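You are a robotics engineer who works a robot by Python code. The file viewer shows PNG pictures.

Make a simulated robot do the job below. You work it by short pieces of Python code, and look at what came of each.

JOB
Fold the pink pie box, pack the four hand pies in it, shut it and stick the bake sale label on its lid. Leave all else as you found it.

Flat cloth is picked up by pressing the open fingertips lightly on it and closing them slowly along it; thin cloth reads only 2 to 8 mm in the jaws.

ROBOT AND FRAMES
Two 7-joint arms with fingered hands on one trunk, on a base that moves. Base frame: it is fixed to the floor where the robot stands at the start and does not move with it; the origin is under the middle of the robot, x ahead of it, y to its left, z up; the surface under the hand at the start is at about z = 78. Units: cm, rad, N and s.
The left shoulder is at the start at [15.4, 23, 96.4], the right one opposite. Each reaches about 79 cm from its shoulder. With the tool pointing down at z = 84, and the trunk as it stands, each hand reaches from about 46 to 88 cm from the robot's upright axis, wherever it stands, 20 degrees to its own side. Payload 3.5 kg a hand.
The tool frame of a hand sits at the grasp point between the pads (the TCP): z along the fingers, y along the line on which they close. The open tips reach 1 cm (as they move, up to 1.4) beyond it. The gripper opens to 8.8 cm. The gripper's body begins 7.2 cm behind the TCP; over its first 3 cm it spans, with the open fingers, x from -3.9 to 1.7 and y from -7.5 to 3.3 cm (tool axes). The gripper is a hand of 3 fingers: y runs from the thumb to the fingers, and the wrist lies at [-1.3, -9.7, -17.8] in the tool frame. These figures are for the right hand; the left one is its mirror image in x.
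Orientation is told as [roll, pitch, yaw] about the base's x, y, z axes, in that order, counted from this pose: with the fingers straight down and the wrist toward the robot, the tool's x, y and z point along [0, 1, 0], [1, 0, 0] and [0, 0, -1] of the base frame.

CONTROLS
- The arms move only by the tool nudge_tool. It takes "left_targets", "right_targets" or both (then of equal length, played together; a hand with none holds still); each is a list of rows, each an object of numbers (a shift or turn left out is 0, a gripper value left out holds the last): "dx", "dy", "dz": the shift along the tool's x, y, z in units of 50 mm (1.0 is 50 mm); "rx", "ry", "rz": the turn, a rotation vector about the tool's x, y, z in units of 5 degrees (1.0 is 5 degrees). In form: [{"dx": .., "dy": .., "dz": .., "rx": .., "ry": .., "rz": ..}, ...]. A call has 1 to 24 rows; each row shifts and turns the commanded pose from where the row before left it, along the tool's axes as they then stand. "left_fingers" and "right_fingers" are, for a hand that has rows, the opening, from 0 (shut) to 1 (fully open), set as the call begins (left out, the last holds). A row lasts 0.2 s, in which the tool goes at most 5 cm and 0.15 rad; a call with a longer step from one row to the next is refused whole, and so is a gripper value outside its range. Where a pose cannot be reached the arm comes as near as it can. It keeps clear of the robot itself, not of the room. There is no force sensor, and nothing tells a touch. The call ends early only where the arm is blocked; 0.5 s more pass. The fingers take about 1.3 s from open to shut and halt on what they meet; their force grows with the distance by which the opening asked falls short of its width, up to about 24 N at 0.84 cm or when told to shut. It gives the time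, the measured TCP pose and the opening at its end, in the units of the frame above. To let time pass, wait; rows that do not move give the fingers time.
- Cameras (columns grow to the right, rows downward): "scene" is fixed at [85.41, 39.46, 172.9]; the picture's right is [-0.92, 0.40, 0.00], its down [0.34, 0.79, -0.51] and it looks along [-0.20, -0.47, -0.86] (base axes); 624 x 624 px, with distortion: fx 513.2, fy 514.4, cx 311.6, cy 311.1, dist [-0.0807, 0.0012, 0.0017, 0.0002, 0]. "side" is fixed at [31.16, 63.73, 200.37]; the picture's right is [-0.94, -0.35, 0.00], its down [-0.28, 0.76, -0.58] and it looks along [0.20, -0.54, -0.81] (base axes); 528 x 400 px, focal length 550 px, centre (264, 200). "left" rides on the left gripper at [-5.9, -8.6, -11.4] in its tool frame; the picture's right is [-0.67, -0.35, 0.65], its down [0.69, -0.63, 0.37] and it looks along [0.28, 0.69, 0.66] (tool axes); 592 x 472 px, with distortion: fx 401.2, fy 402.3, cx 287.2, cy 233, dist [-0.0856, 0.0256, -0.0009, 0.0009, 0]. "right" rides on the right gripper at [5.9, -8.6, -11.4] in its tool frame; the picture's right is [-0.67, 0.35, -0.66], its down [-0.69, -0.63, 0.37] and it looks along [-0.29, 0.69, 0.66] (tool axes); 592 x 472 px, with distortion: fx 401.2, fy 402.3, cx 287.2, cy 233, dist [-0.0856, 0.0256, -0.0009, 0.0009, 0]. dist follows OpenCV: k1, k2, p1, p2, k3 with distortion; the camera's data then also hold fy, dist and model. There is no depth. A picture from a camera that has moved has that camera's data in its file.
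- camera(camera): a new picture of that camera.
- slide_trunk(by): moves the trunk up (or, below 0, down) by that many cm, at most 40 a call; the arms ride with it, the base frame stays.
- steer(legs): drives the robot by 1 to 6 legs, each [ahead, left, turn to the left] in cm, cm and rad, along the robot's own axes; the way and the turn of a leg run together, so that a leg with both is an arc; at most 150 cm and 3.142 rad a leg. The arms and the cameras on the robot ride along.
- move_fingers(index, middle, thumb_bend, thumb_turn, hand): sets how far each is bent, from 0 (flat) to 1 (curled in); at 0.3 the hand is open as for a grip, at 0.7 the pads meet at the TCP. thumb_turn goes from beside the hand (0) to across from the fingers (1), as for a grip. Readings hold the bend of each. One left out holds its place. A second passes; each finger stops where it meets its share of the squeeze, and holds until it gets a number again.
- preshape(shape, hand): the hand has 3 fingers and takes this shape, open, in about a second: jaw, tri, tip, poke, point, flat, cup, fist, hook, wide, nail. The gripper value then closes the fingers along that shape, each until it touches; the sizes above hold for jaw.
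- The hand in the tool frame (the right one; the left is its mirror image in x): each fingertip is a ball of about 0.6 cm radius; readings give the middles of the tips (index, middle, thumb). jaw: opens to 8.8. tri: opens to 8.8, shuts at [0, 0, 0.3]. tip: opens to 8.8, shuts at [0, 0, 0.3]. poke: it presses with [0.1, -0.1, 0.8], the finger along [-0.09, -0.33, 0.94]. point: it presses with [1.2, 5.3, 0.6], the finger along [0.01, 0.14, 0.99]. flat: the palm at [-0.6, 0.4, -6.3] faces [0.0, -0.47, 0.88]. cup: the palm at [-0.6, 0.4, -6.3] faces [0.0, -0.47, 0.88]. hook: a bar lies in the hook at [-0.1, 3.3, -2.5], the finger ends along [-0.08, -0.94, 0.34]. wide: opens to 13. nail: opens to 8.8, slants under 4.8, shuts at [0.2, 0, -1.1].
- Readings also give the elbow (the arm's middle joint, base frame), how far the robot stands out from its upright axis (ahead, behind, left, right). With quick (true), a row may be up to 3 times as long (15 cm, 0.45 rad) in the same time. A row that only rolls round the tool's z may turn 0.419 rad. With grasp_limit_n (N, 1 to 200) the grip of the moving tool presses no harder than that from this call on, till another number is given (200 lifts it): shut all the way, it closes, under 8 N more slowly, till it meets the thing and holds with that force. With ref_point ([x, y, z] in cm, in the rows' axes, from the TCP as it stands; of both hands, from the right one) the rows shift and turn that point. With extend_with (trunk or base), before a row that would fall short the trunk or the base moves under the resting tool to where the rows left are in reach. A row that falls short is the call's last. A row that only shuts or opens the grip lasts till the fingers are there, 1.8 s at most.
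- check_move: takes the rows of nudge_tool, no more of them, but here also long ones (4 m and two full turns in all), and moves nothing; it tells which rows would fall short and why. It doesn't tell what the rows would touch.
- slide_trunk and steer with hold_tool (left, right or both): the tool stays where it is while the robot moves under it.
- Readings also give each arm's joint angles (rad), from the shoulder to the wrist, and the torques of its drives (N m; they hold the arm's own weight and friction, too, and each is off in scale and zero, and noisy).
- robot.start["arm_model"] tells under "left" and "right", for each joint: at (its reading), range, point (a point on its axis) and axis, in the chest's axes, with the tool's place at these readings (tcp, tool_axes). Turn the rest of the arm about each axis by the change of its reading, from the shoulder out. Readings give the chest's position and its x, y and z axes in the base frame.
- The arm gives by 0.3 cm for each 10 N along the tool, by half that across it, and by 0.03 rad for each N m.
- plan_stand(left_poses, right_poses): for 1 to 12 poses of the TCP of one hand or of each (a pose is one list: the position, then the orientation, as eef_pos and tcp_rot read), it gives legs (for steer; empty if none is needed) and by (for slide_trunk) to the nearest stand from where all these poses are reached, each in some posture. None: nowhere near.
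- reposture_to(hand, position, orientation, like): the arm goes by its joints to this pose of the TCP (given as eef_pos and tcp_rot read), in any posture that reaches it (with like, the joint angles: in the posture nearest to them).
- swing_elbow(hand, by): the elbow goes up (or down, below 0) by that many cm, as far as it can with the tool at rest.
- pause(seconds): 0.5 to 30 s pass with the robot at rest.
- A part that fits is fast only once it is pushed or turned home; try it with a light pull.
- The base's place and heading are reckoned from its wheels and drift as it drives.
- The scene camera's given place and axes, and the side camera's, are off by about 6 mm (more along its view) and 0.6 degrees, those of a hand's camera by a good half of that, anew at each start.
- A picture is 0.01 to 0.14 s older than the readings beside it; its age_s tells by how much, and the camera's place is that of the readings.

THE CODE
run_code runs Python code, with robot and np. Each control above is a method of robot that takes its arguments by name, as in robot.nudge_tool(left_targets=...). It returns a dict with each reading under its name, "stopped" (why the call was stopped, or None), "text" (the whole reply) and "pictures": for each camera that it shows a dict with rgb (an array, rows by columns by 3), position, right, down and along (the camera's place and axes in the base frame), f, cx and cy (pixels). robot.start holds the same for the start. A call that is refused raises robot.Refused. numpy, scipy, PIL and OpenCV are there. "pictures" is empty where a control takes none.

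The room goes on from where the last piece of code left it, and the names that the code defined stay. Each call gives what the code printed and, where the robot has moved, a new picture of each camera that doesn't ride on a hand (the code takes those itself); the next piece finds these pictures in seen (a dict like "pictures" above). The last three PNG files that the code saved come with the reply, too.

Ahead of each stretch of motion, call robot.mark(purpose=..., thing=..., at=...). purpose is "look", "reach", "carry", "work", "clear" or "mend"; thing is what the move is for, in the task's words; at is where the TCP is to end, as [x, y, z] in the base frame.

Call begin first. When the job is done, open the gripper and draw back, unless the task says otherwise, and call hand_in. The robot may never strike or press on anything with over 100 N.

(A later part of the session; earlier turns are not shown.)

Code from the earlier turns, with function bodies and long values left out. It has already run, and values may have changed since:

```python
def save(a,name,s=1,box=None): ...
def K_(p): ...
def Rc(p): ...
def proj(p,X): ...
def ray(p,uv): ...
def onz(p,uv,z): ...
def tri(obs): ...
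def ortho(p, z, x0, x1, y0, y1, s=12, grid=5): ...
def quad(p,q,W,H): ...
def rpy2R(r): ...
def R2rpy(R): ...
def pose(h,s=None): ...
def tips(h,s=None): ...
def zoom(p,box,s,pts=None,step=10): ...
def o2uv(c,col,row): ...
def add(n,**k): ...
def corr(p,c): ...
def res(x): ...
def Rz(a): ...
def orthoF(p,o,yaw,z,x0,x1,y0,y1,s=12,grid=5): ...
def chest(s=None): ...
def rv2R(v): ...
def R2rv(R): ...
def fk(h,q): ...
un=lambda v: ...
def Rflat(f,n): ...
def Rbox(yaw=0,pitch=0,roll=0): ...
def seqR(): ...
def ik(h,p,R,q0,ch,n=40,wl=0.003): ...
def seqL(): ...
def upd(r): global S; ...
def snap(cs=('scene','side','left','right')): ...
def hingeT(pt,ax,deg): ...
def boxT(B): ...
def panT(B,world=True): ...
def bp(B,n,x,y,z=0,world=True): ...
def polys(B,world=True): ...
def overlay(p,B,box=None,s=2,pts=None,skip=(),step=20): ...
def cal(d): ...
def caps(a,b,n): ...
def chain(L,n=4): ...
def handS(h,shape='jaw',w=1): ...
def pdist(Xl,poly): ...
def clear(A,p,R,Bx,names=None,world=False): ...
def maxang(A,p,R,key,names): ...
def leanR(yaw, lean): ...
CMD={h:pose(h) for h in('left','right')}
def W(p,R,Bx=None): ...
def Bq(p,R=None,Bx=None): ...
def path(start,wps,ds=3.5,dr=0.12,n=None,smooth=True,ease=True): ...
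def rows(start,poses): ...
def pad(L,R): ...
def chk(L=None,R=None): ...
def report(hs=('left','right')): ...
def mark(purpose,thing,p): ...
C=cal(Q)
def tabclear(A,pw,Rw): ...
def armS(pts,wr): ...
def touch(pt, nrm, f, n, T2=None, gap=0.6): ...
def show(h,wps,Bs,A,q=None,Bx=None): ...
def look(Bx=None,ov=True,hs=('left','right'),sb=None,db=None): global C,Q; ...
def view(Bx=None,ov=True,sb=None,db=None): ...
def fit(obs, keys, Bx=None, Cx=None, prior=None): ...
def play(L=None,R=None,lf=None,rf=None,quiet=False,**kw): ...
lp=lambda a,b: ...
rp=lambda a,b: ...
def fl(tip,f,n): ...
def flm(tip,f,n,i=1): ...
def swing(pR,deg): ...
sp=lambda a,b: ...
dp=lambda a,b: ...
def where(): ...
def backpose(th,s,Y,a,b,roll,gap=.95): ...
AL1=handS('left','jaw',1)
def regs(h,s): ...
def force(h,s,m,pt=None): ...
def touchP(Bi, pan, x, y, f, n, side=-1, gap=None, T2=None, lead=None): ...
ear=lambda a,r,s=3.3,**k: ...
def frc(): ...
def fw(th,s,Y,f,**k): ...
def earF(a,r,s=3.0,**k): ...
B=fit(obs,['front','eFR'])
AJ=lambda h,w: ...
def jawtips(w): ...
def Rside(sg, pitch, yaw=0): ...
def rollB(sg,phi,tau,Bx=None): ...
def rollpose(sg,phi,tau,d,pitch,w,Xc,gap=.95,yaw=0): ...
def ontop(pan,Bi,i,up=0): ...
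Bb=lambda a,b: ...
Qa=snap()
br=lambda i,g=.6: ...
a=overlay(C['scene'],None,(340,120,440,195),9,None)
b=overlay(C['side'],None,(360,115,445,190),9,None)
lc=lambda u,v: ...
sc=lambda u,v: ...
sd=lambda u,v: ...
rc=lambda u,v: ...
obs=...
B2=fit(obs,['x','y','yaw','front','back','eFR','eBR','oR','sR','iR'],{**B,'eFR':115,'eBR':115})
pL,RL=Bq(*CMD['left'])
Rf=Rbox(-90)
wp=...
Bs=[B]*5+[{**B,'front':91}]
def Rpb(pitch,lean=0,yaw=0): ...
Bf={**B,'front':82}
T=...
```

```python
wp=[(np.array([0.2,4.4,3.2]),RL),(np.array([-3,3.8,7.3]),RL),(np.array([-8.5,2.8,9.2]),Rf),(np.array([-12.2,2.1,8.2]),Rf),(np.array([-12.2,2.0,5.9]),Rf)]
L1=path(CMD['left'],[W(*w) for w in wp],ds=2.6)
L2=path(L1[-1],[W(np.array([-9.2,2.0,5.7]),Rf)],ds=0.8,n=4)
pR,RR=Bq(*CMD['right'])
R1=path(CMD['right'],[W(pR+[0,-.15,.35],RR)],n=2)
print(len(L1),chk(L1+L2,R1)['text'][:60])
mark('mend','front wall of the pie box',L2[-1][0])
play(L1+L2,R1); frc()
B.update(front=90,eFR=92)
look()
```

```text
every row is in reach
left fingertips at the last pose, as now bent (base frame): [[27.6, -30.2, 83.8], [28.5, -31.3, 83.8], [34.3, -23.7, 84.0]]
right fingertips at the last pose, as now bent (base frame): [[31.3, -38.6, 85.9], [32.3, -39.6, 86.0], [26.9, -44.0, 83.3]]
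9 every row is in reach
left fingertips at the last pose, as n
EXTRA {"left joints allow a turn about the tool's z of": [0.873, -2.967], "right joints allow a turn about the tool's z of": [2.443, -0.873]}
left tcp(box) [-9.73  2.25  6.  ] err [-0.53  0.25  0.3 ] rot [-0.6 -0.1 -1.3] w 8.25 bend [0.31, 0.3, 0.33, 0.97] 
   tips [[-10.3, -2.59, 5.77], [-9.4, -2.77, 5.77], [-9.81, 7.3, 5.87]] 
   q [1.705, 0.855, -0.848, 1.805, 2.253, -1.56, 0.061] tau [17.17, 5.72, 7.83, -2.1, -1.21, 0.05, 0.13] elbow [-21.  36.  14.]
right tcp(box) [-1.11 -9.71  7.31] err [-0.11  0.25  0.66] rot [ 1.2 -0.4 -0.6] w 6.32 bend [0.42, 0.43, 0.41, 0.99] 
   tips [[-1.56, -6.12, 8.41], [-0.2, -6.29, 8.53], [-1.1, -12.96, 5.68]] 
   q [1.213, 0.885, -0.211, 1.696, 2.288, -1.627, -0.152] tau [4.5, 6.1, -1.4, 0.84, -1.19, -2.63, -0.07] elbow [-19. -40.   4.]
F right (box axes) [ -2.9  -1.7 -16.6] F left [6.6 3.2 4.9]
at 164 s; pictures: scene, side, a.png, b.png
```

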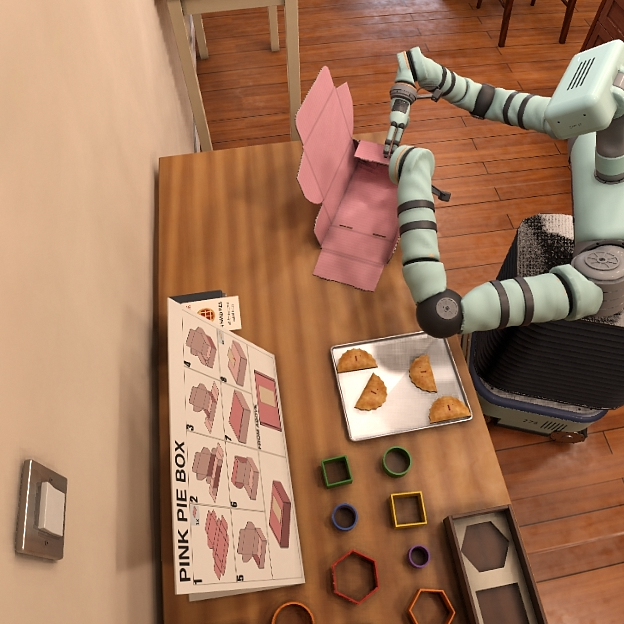

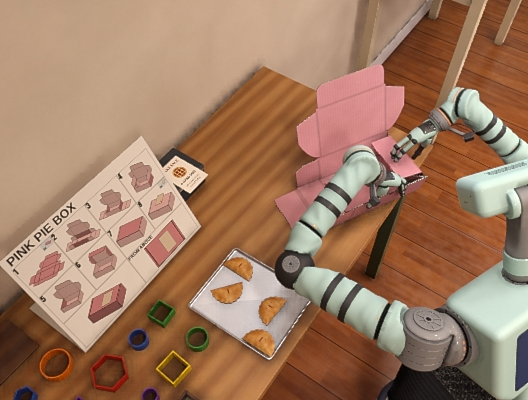

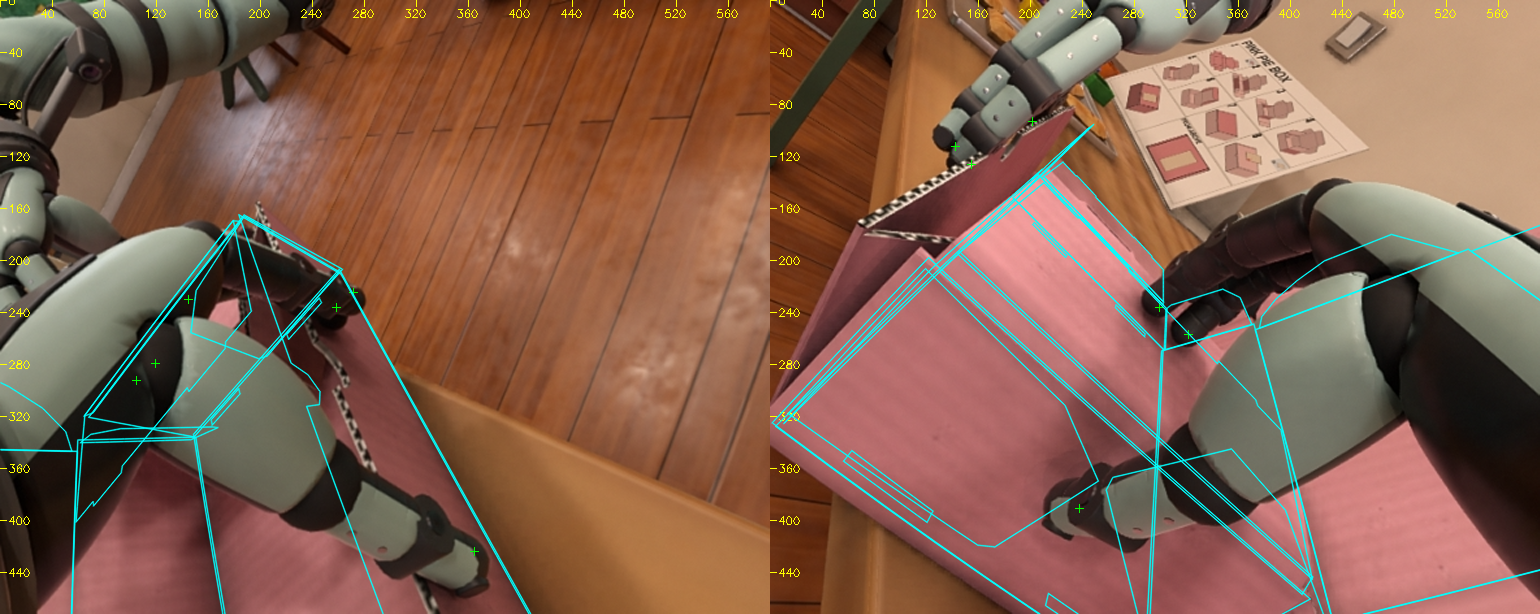

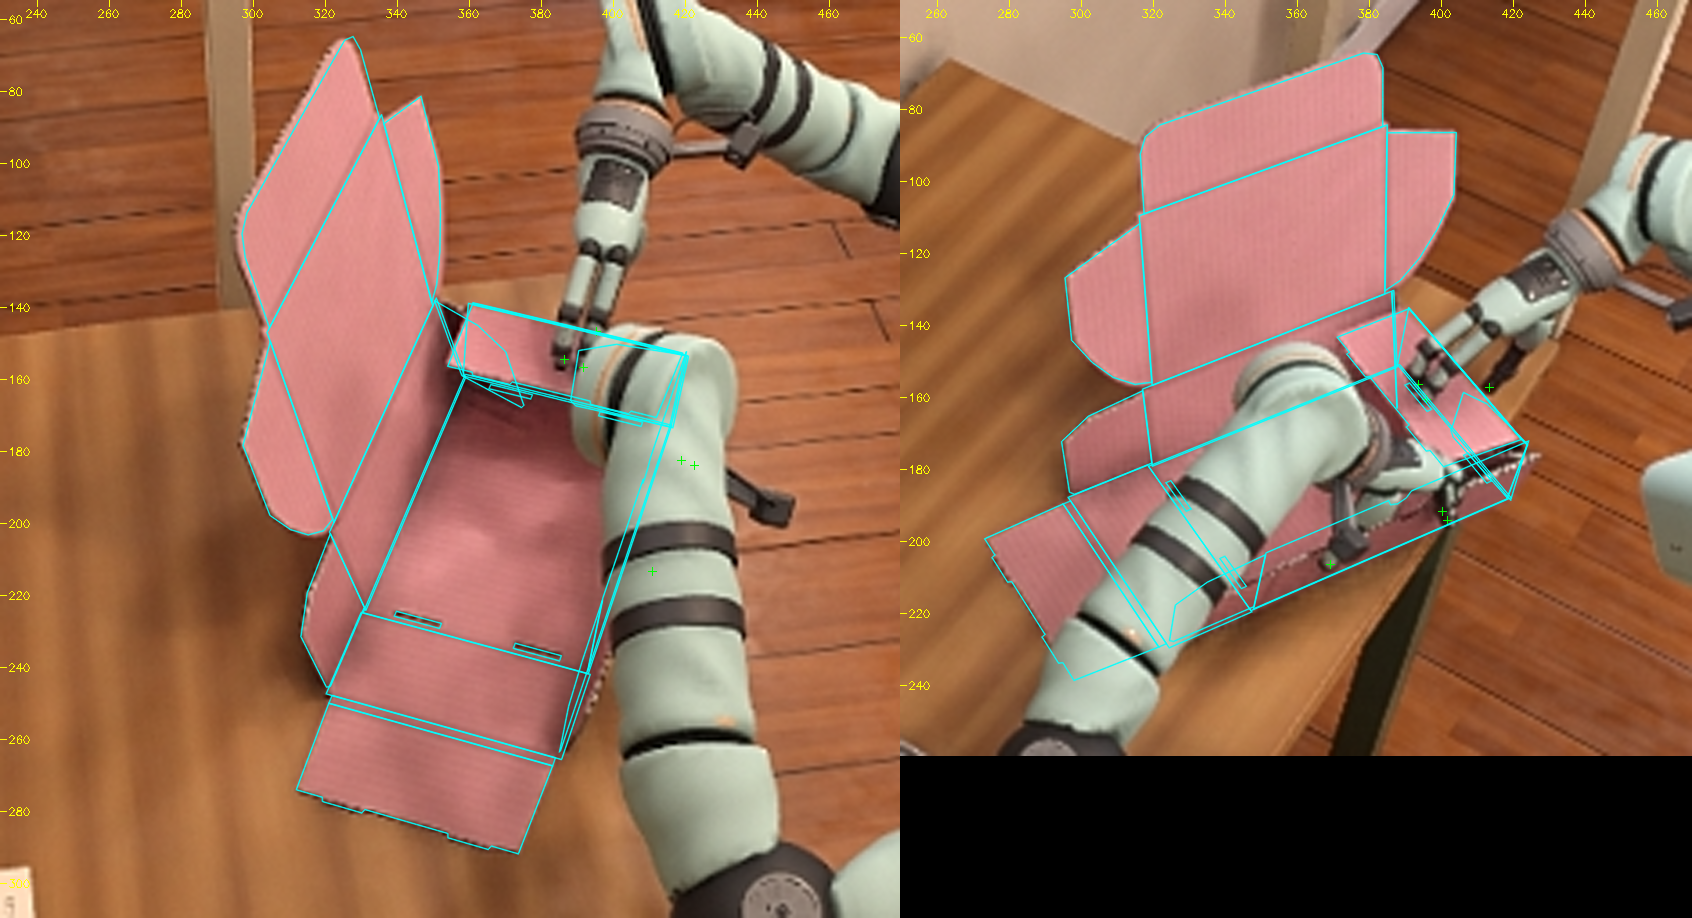

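```python
B['front']=79; B['eFR']=115
a=overlay(C['right'],None,(0,70,260,330),3.5,None); b=overlay(C['right'],B,(0,70,260,330),3.5,None)
save(np.hstack([br(a,.8),br(b,.8)]),'a.png')
a=overlay(C['left'],None,(120,130,330,400),3.5,None); b=overlay(C['left'],B,(120,130,330,400),3.5,None)
save(np.hstack([br(a),br(b)]),'c.png')
a=overlay(C['scene'],None,(340,120,440,195),9,None); b=overlay(C['side'],None,(360,125,445,205),9,None)
save(np.hstack([br(a),br(b)[:len(a)]]),'b.png')
```

```text
at 164 s; pictures: a.png, c.png, b.png
```

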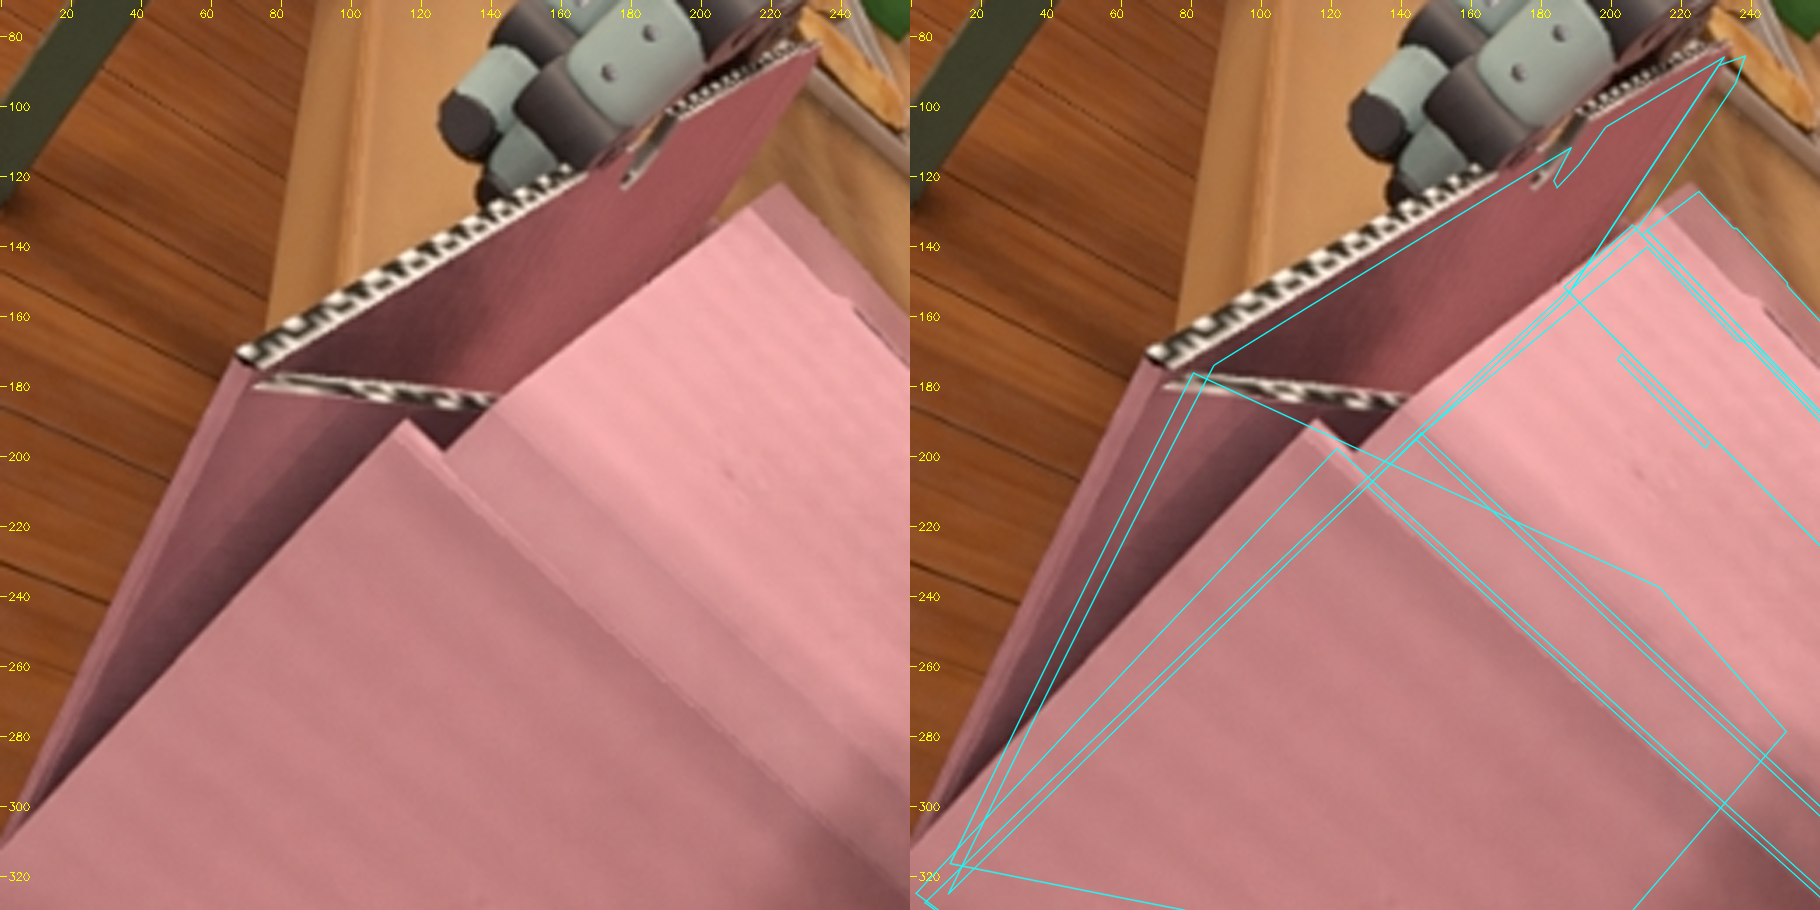

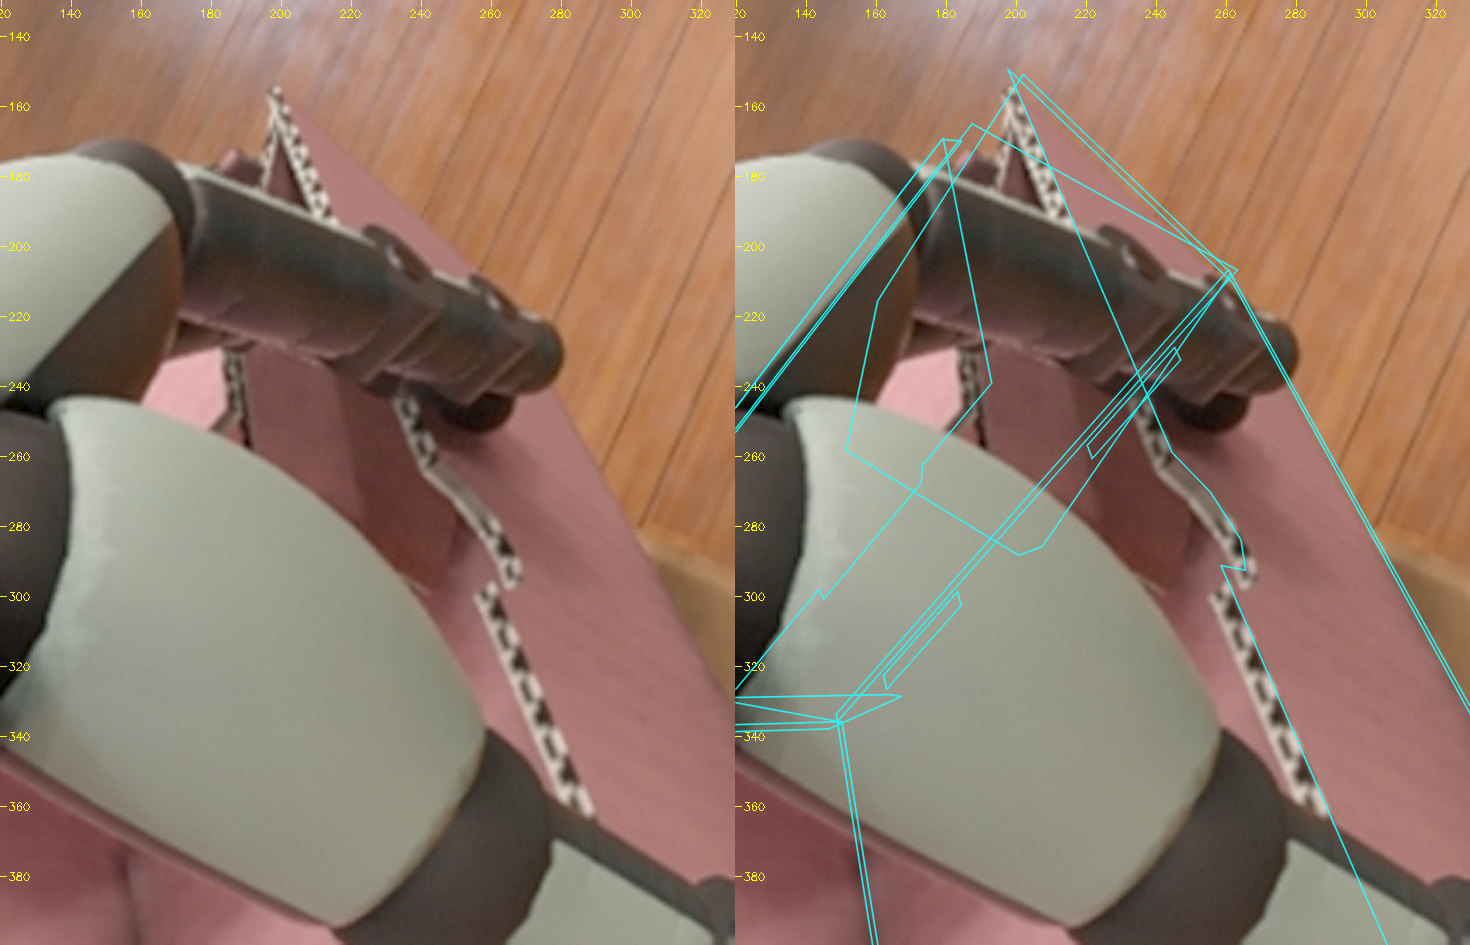

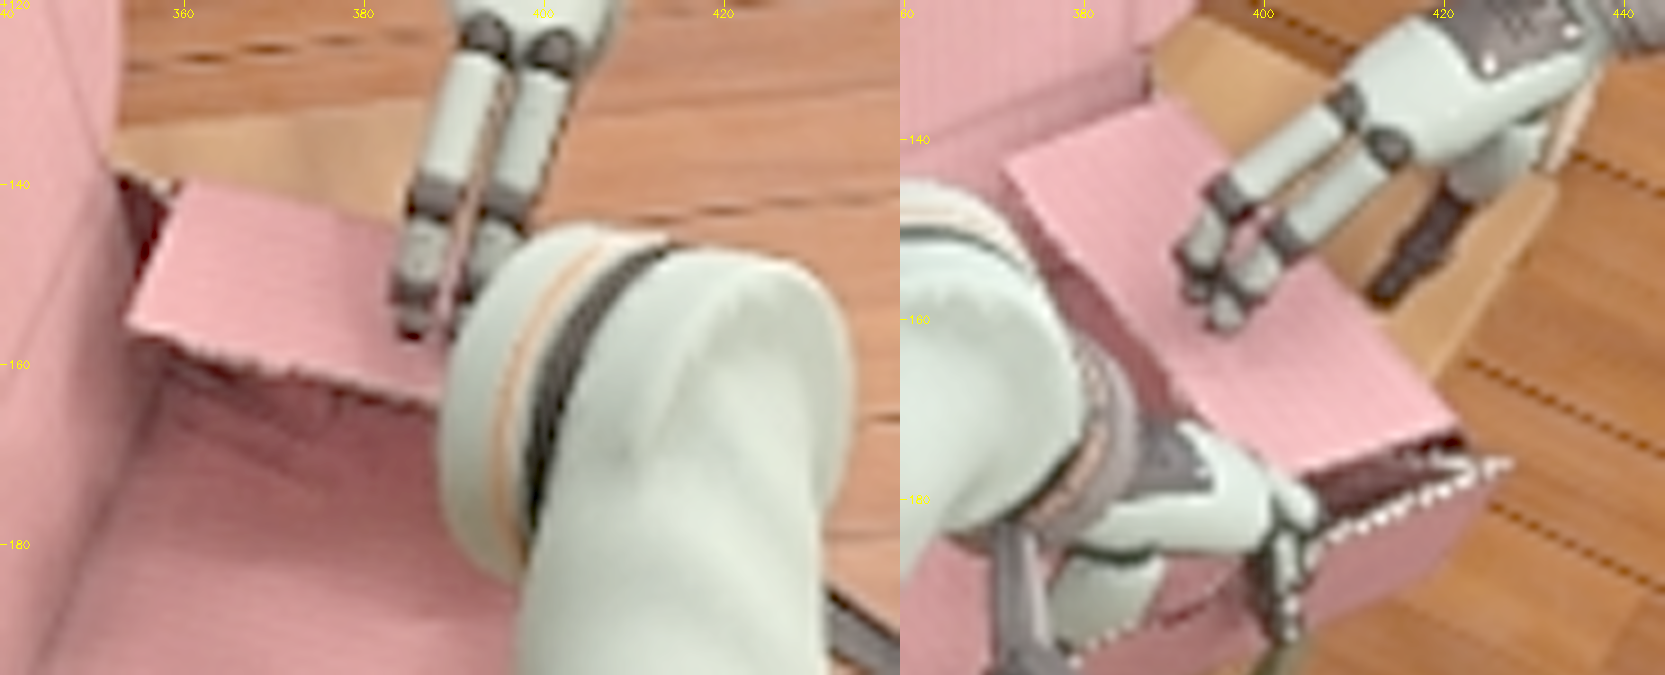

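```python
ims=[]
for e in (135,150):
    Bt={**B,'front':78,'eFR':e}
    ims.append(np.hstack([br(overlay(C['right'],Bt,(40,110,260,250),3.5,None),.8),br(overlay(C['left'],Bt,(120,140,300,330),3.5*140/190,None))[:490]]))
save(np.vstack(ims),'a.png')
save(br(overlay(C['left'],None,(150,150,280,320),7,None),.55),'b.png')
save(br(overlay(C['scene'],None,(345,140,400,185),16,None),.6),'c.png')
```

```text
at 164 s; pictures: a.png, b.png, c.png
```

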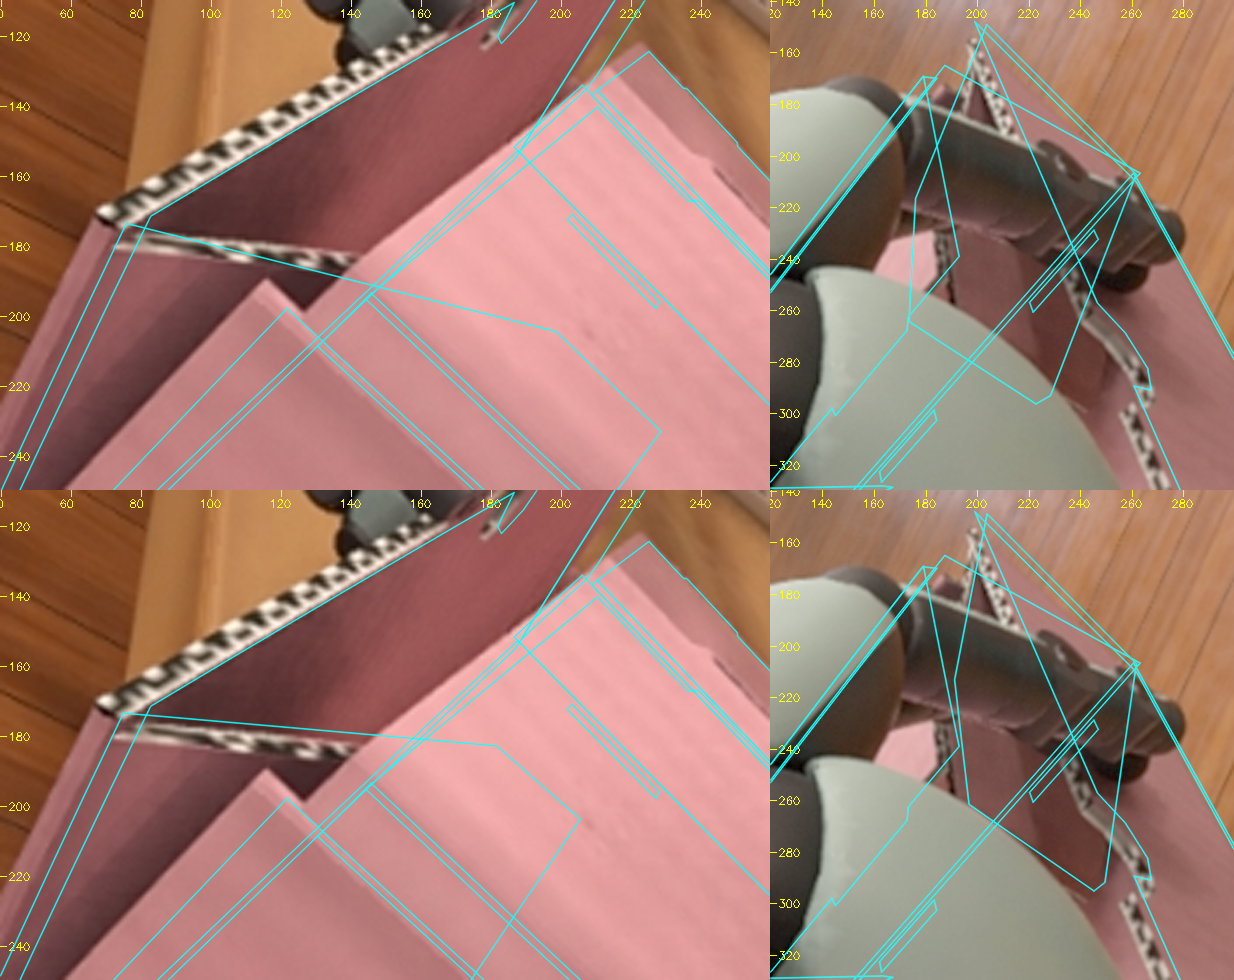

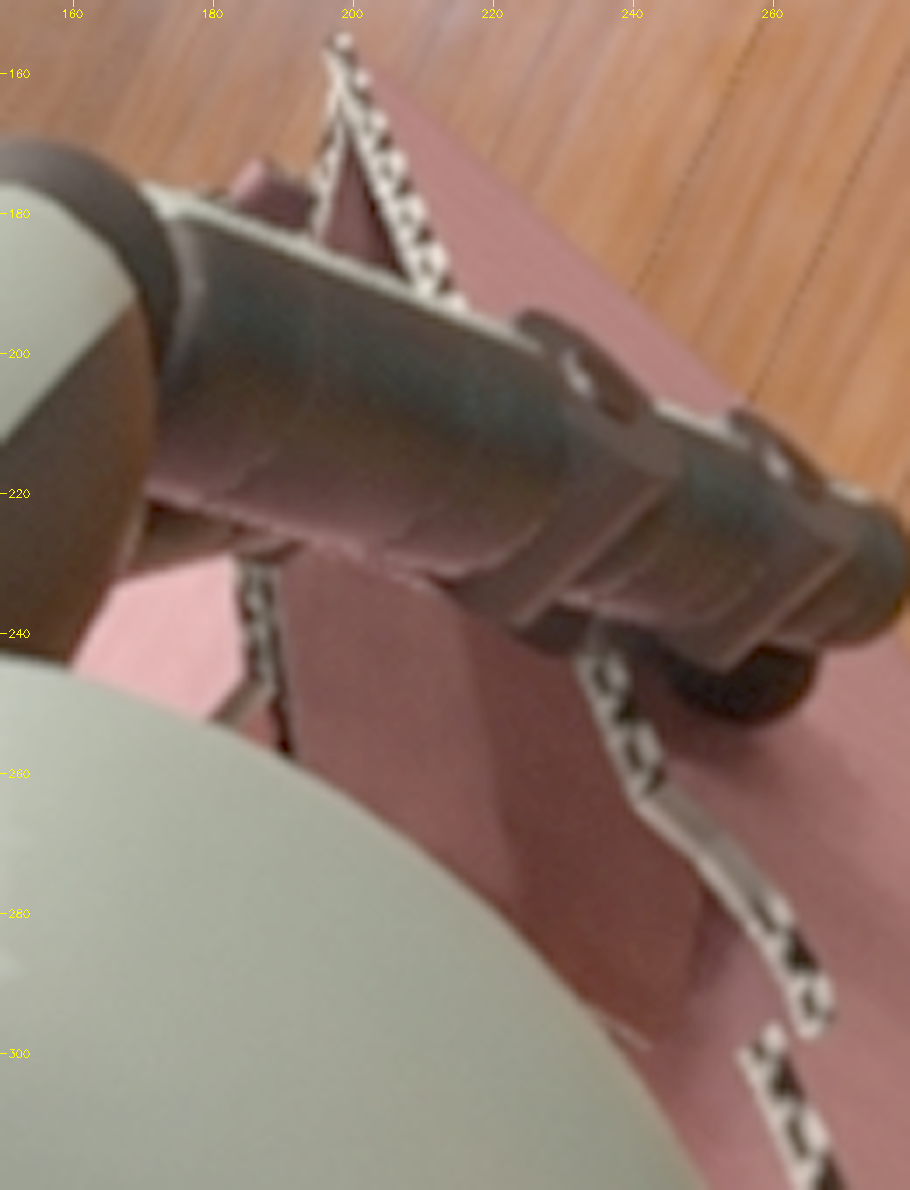

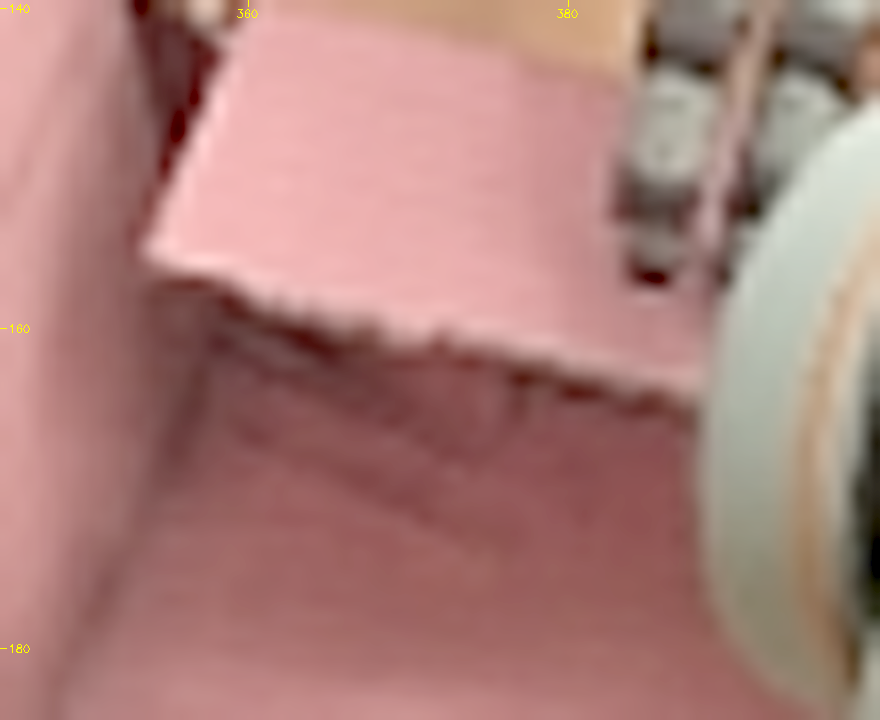

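```python
tg=rollpose(-1,87,58,4.6,60,.7,Xc=-1); print(tg[0].round(2))
R1=path(CMD['right'],[W(*tg)],n=4)
mark('mend','right inner wall of the pie box',R1[-1][0])
play(None,R1); frc()
B.update(front=88,eFR=92,eBR=112,oR=87,sR=29,iR=29)
look()
```

```text
[ -1.   -11.9    9.33]
EXTRA {"right joints allow a turn about the tool's z of": [2.443, -0.698]}
left tcp(box) [-9.4   2.15  5.71] err [-0.2   0.15  0.01] rot [ 0.1 -0.1 -0.3] w 8.66 bend [0.31, 0.3, 0.3, 0.97] 
   tips [[-9.88, -2.7, 5.42], [-8.55, -2.87, 5.4], [-9.35, 7.22, 5.59]] 
   q [1.71, 0.857, -0.852, 1.81, 2.241, -1.559, 0.08] tau [18.91, 4.01, 8.5, 0.14, 0.27, 0.22, 0.02] elbow [-21.  36.  14.]
right tcp(box) [ -0.98 -11.72   9.19] err [ 0.02  0.18 -0.14] rot [-0.4  0.  -0.5] w 6.46 bend [0.42, 0.4, 0.41, 0.99] 
   tips [[-1.43, -8.28, 10.68], [-0.06, -8.23, 10.89], [-0.98, -14.77, 7.21]] 
   q [1.159, 0.908, -0.115, 1.698, 2.382, -1.611, -0.201] tau [12.13, 7.29, 4.59, 2.07, 0.35, 0.3, 0.01] elbow [-20. -42.   4.]
F right (box axes) [-0.5 -0.9 -0.3] F left [-0.4  5.   8.1]
at 166 s; pictures: scene, side, a.png, b.png
```

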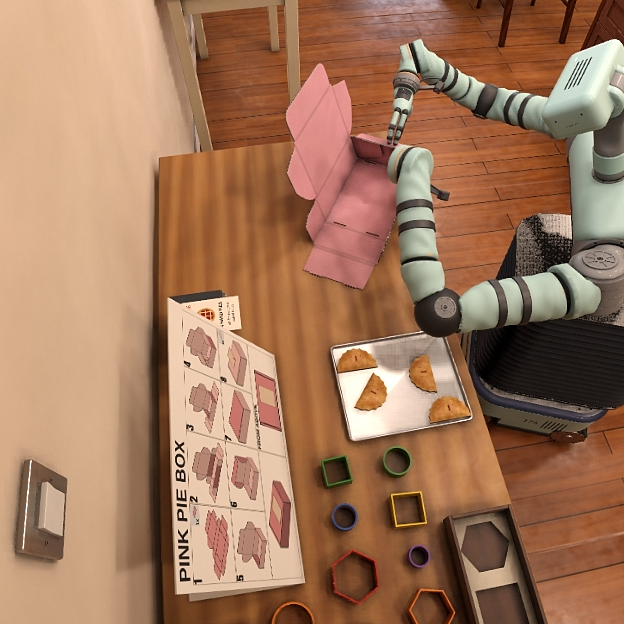

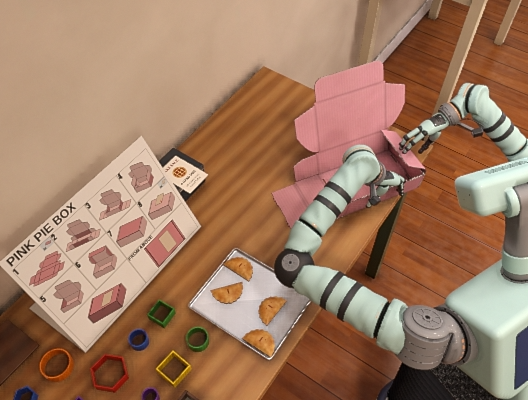

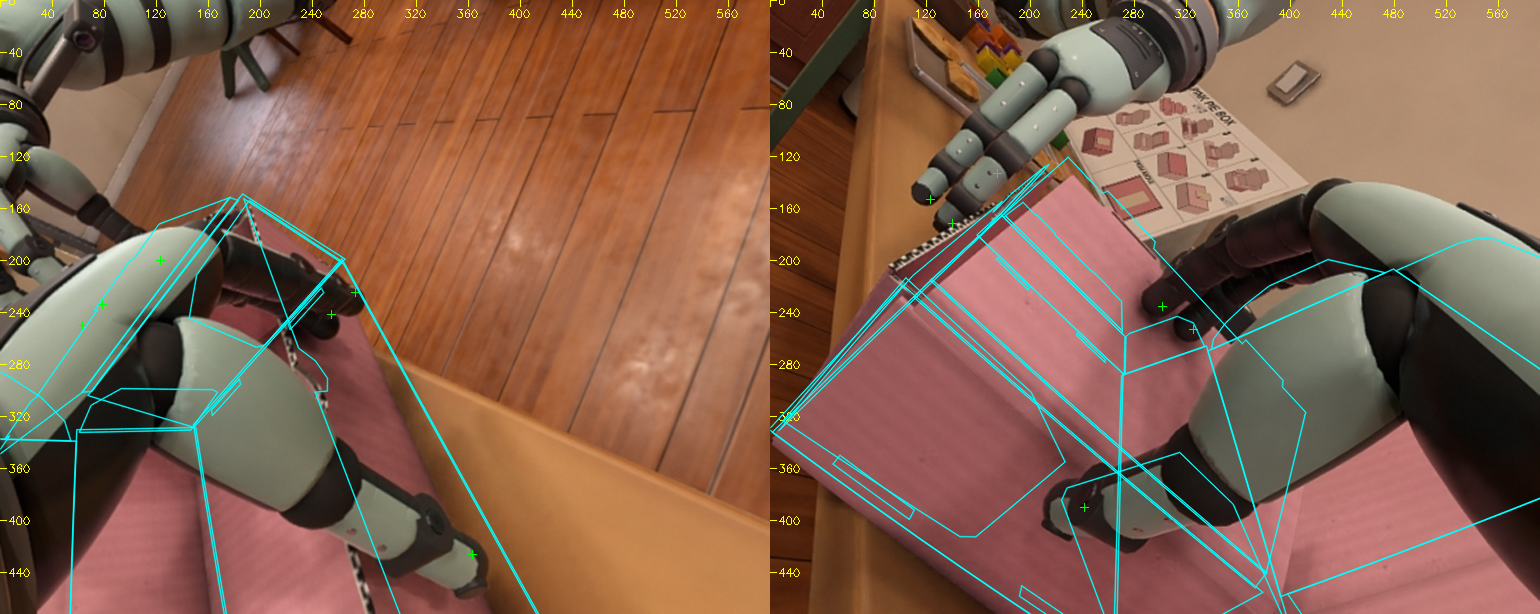

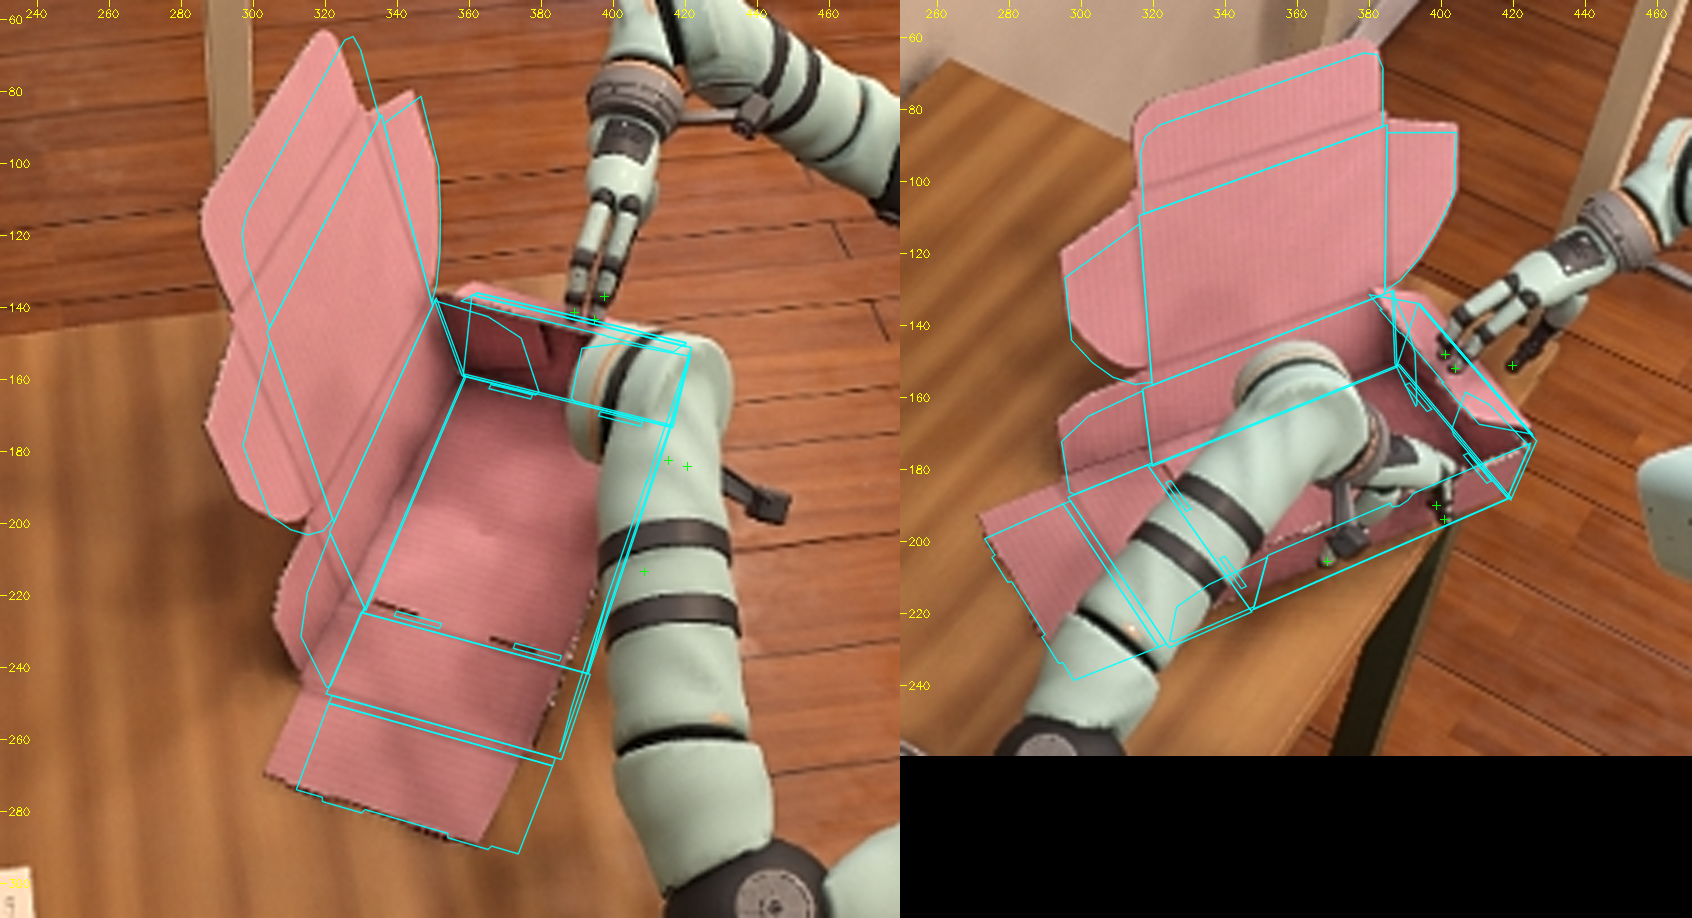

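```python
obs=[('scene','iL',7.1,26.5,sp(264,773)),('scene','iL',-7.1,26.5,sp(480,840)),('scene','base',5.6,11.2,sp(369,601),0),('scene','base',2.5,11.2,sp(418,613),0),('scene','base',-2.5,11.2,sp(489,638),0),('scene','base',-5.6,11.2,sp(536,652),0),
('side','iL',7.1,26.5,dp(977,514)),('scene','back',14.7,-11.5,sp(437,293)),('scene','flR',26.8,-17,sp(412,90)),('side','flR',26.8,-17,dp(1457,124)),('side','flL',26.8,17,dp(1060,252)),
('side','front',-14.75,-11.5,dp(1532,443)),('right','front',-14.75,-11.5,rp(892,268)),('right','oR',-7.75,-18.9,rp(905,297),-.2),('right','iR',-7.1,-26.5,rp(1073,176),-.2),('left','front',-14.75,-11.5,lp(248,203)),('left','front',-14.75,1.0,lp(318,393)),
('scene','eBR',12.95,-18.8,sp(541,324)),('scene','eBR',8.1,-18.6,sp(548,362))]
B2=fit(obs,['x','y','yaw','front','back','lid','eBR','oR','iR'],B)
view(B2)
```

```text
{'x': np.float64(37.14), 'y': np.float64(-35.88), 'yaw': np.float64(-45.75), 'front': np.float64(81.4), 'back': np.float64(72.64), 'lid': np.float64(-4.99), 'eBR': np.float64(93.38), 'oR': np.float64(84.84), 'iR': np.float64(35.89)} res [ 0.  -0.9  0.2  2.1  3.2 -0.1  0.5  0.9  1.1 -0.5  0.2 -0.4  0.7  0.
  0.8 -2.3 -0.4 -1.1  0.9 -0.4 -0.2 -0.2 -0.   3.1  2.5 -1.3  1.4  1.7
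  1.   1.   1.3 -3.6 -1.2  2.3 -0.7 -5.   1.   5.3]
at 166 s; pictures: a.png, b.png
```

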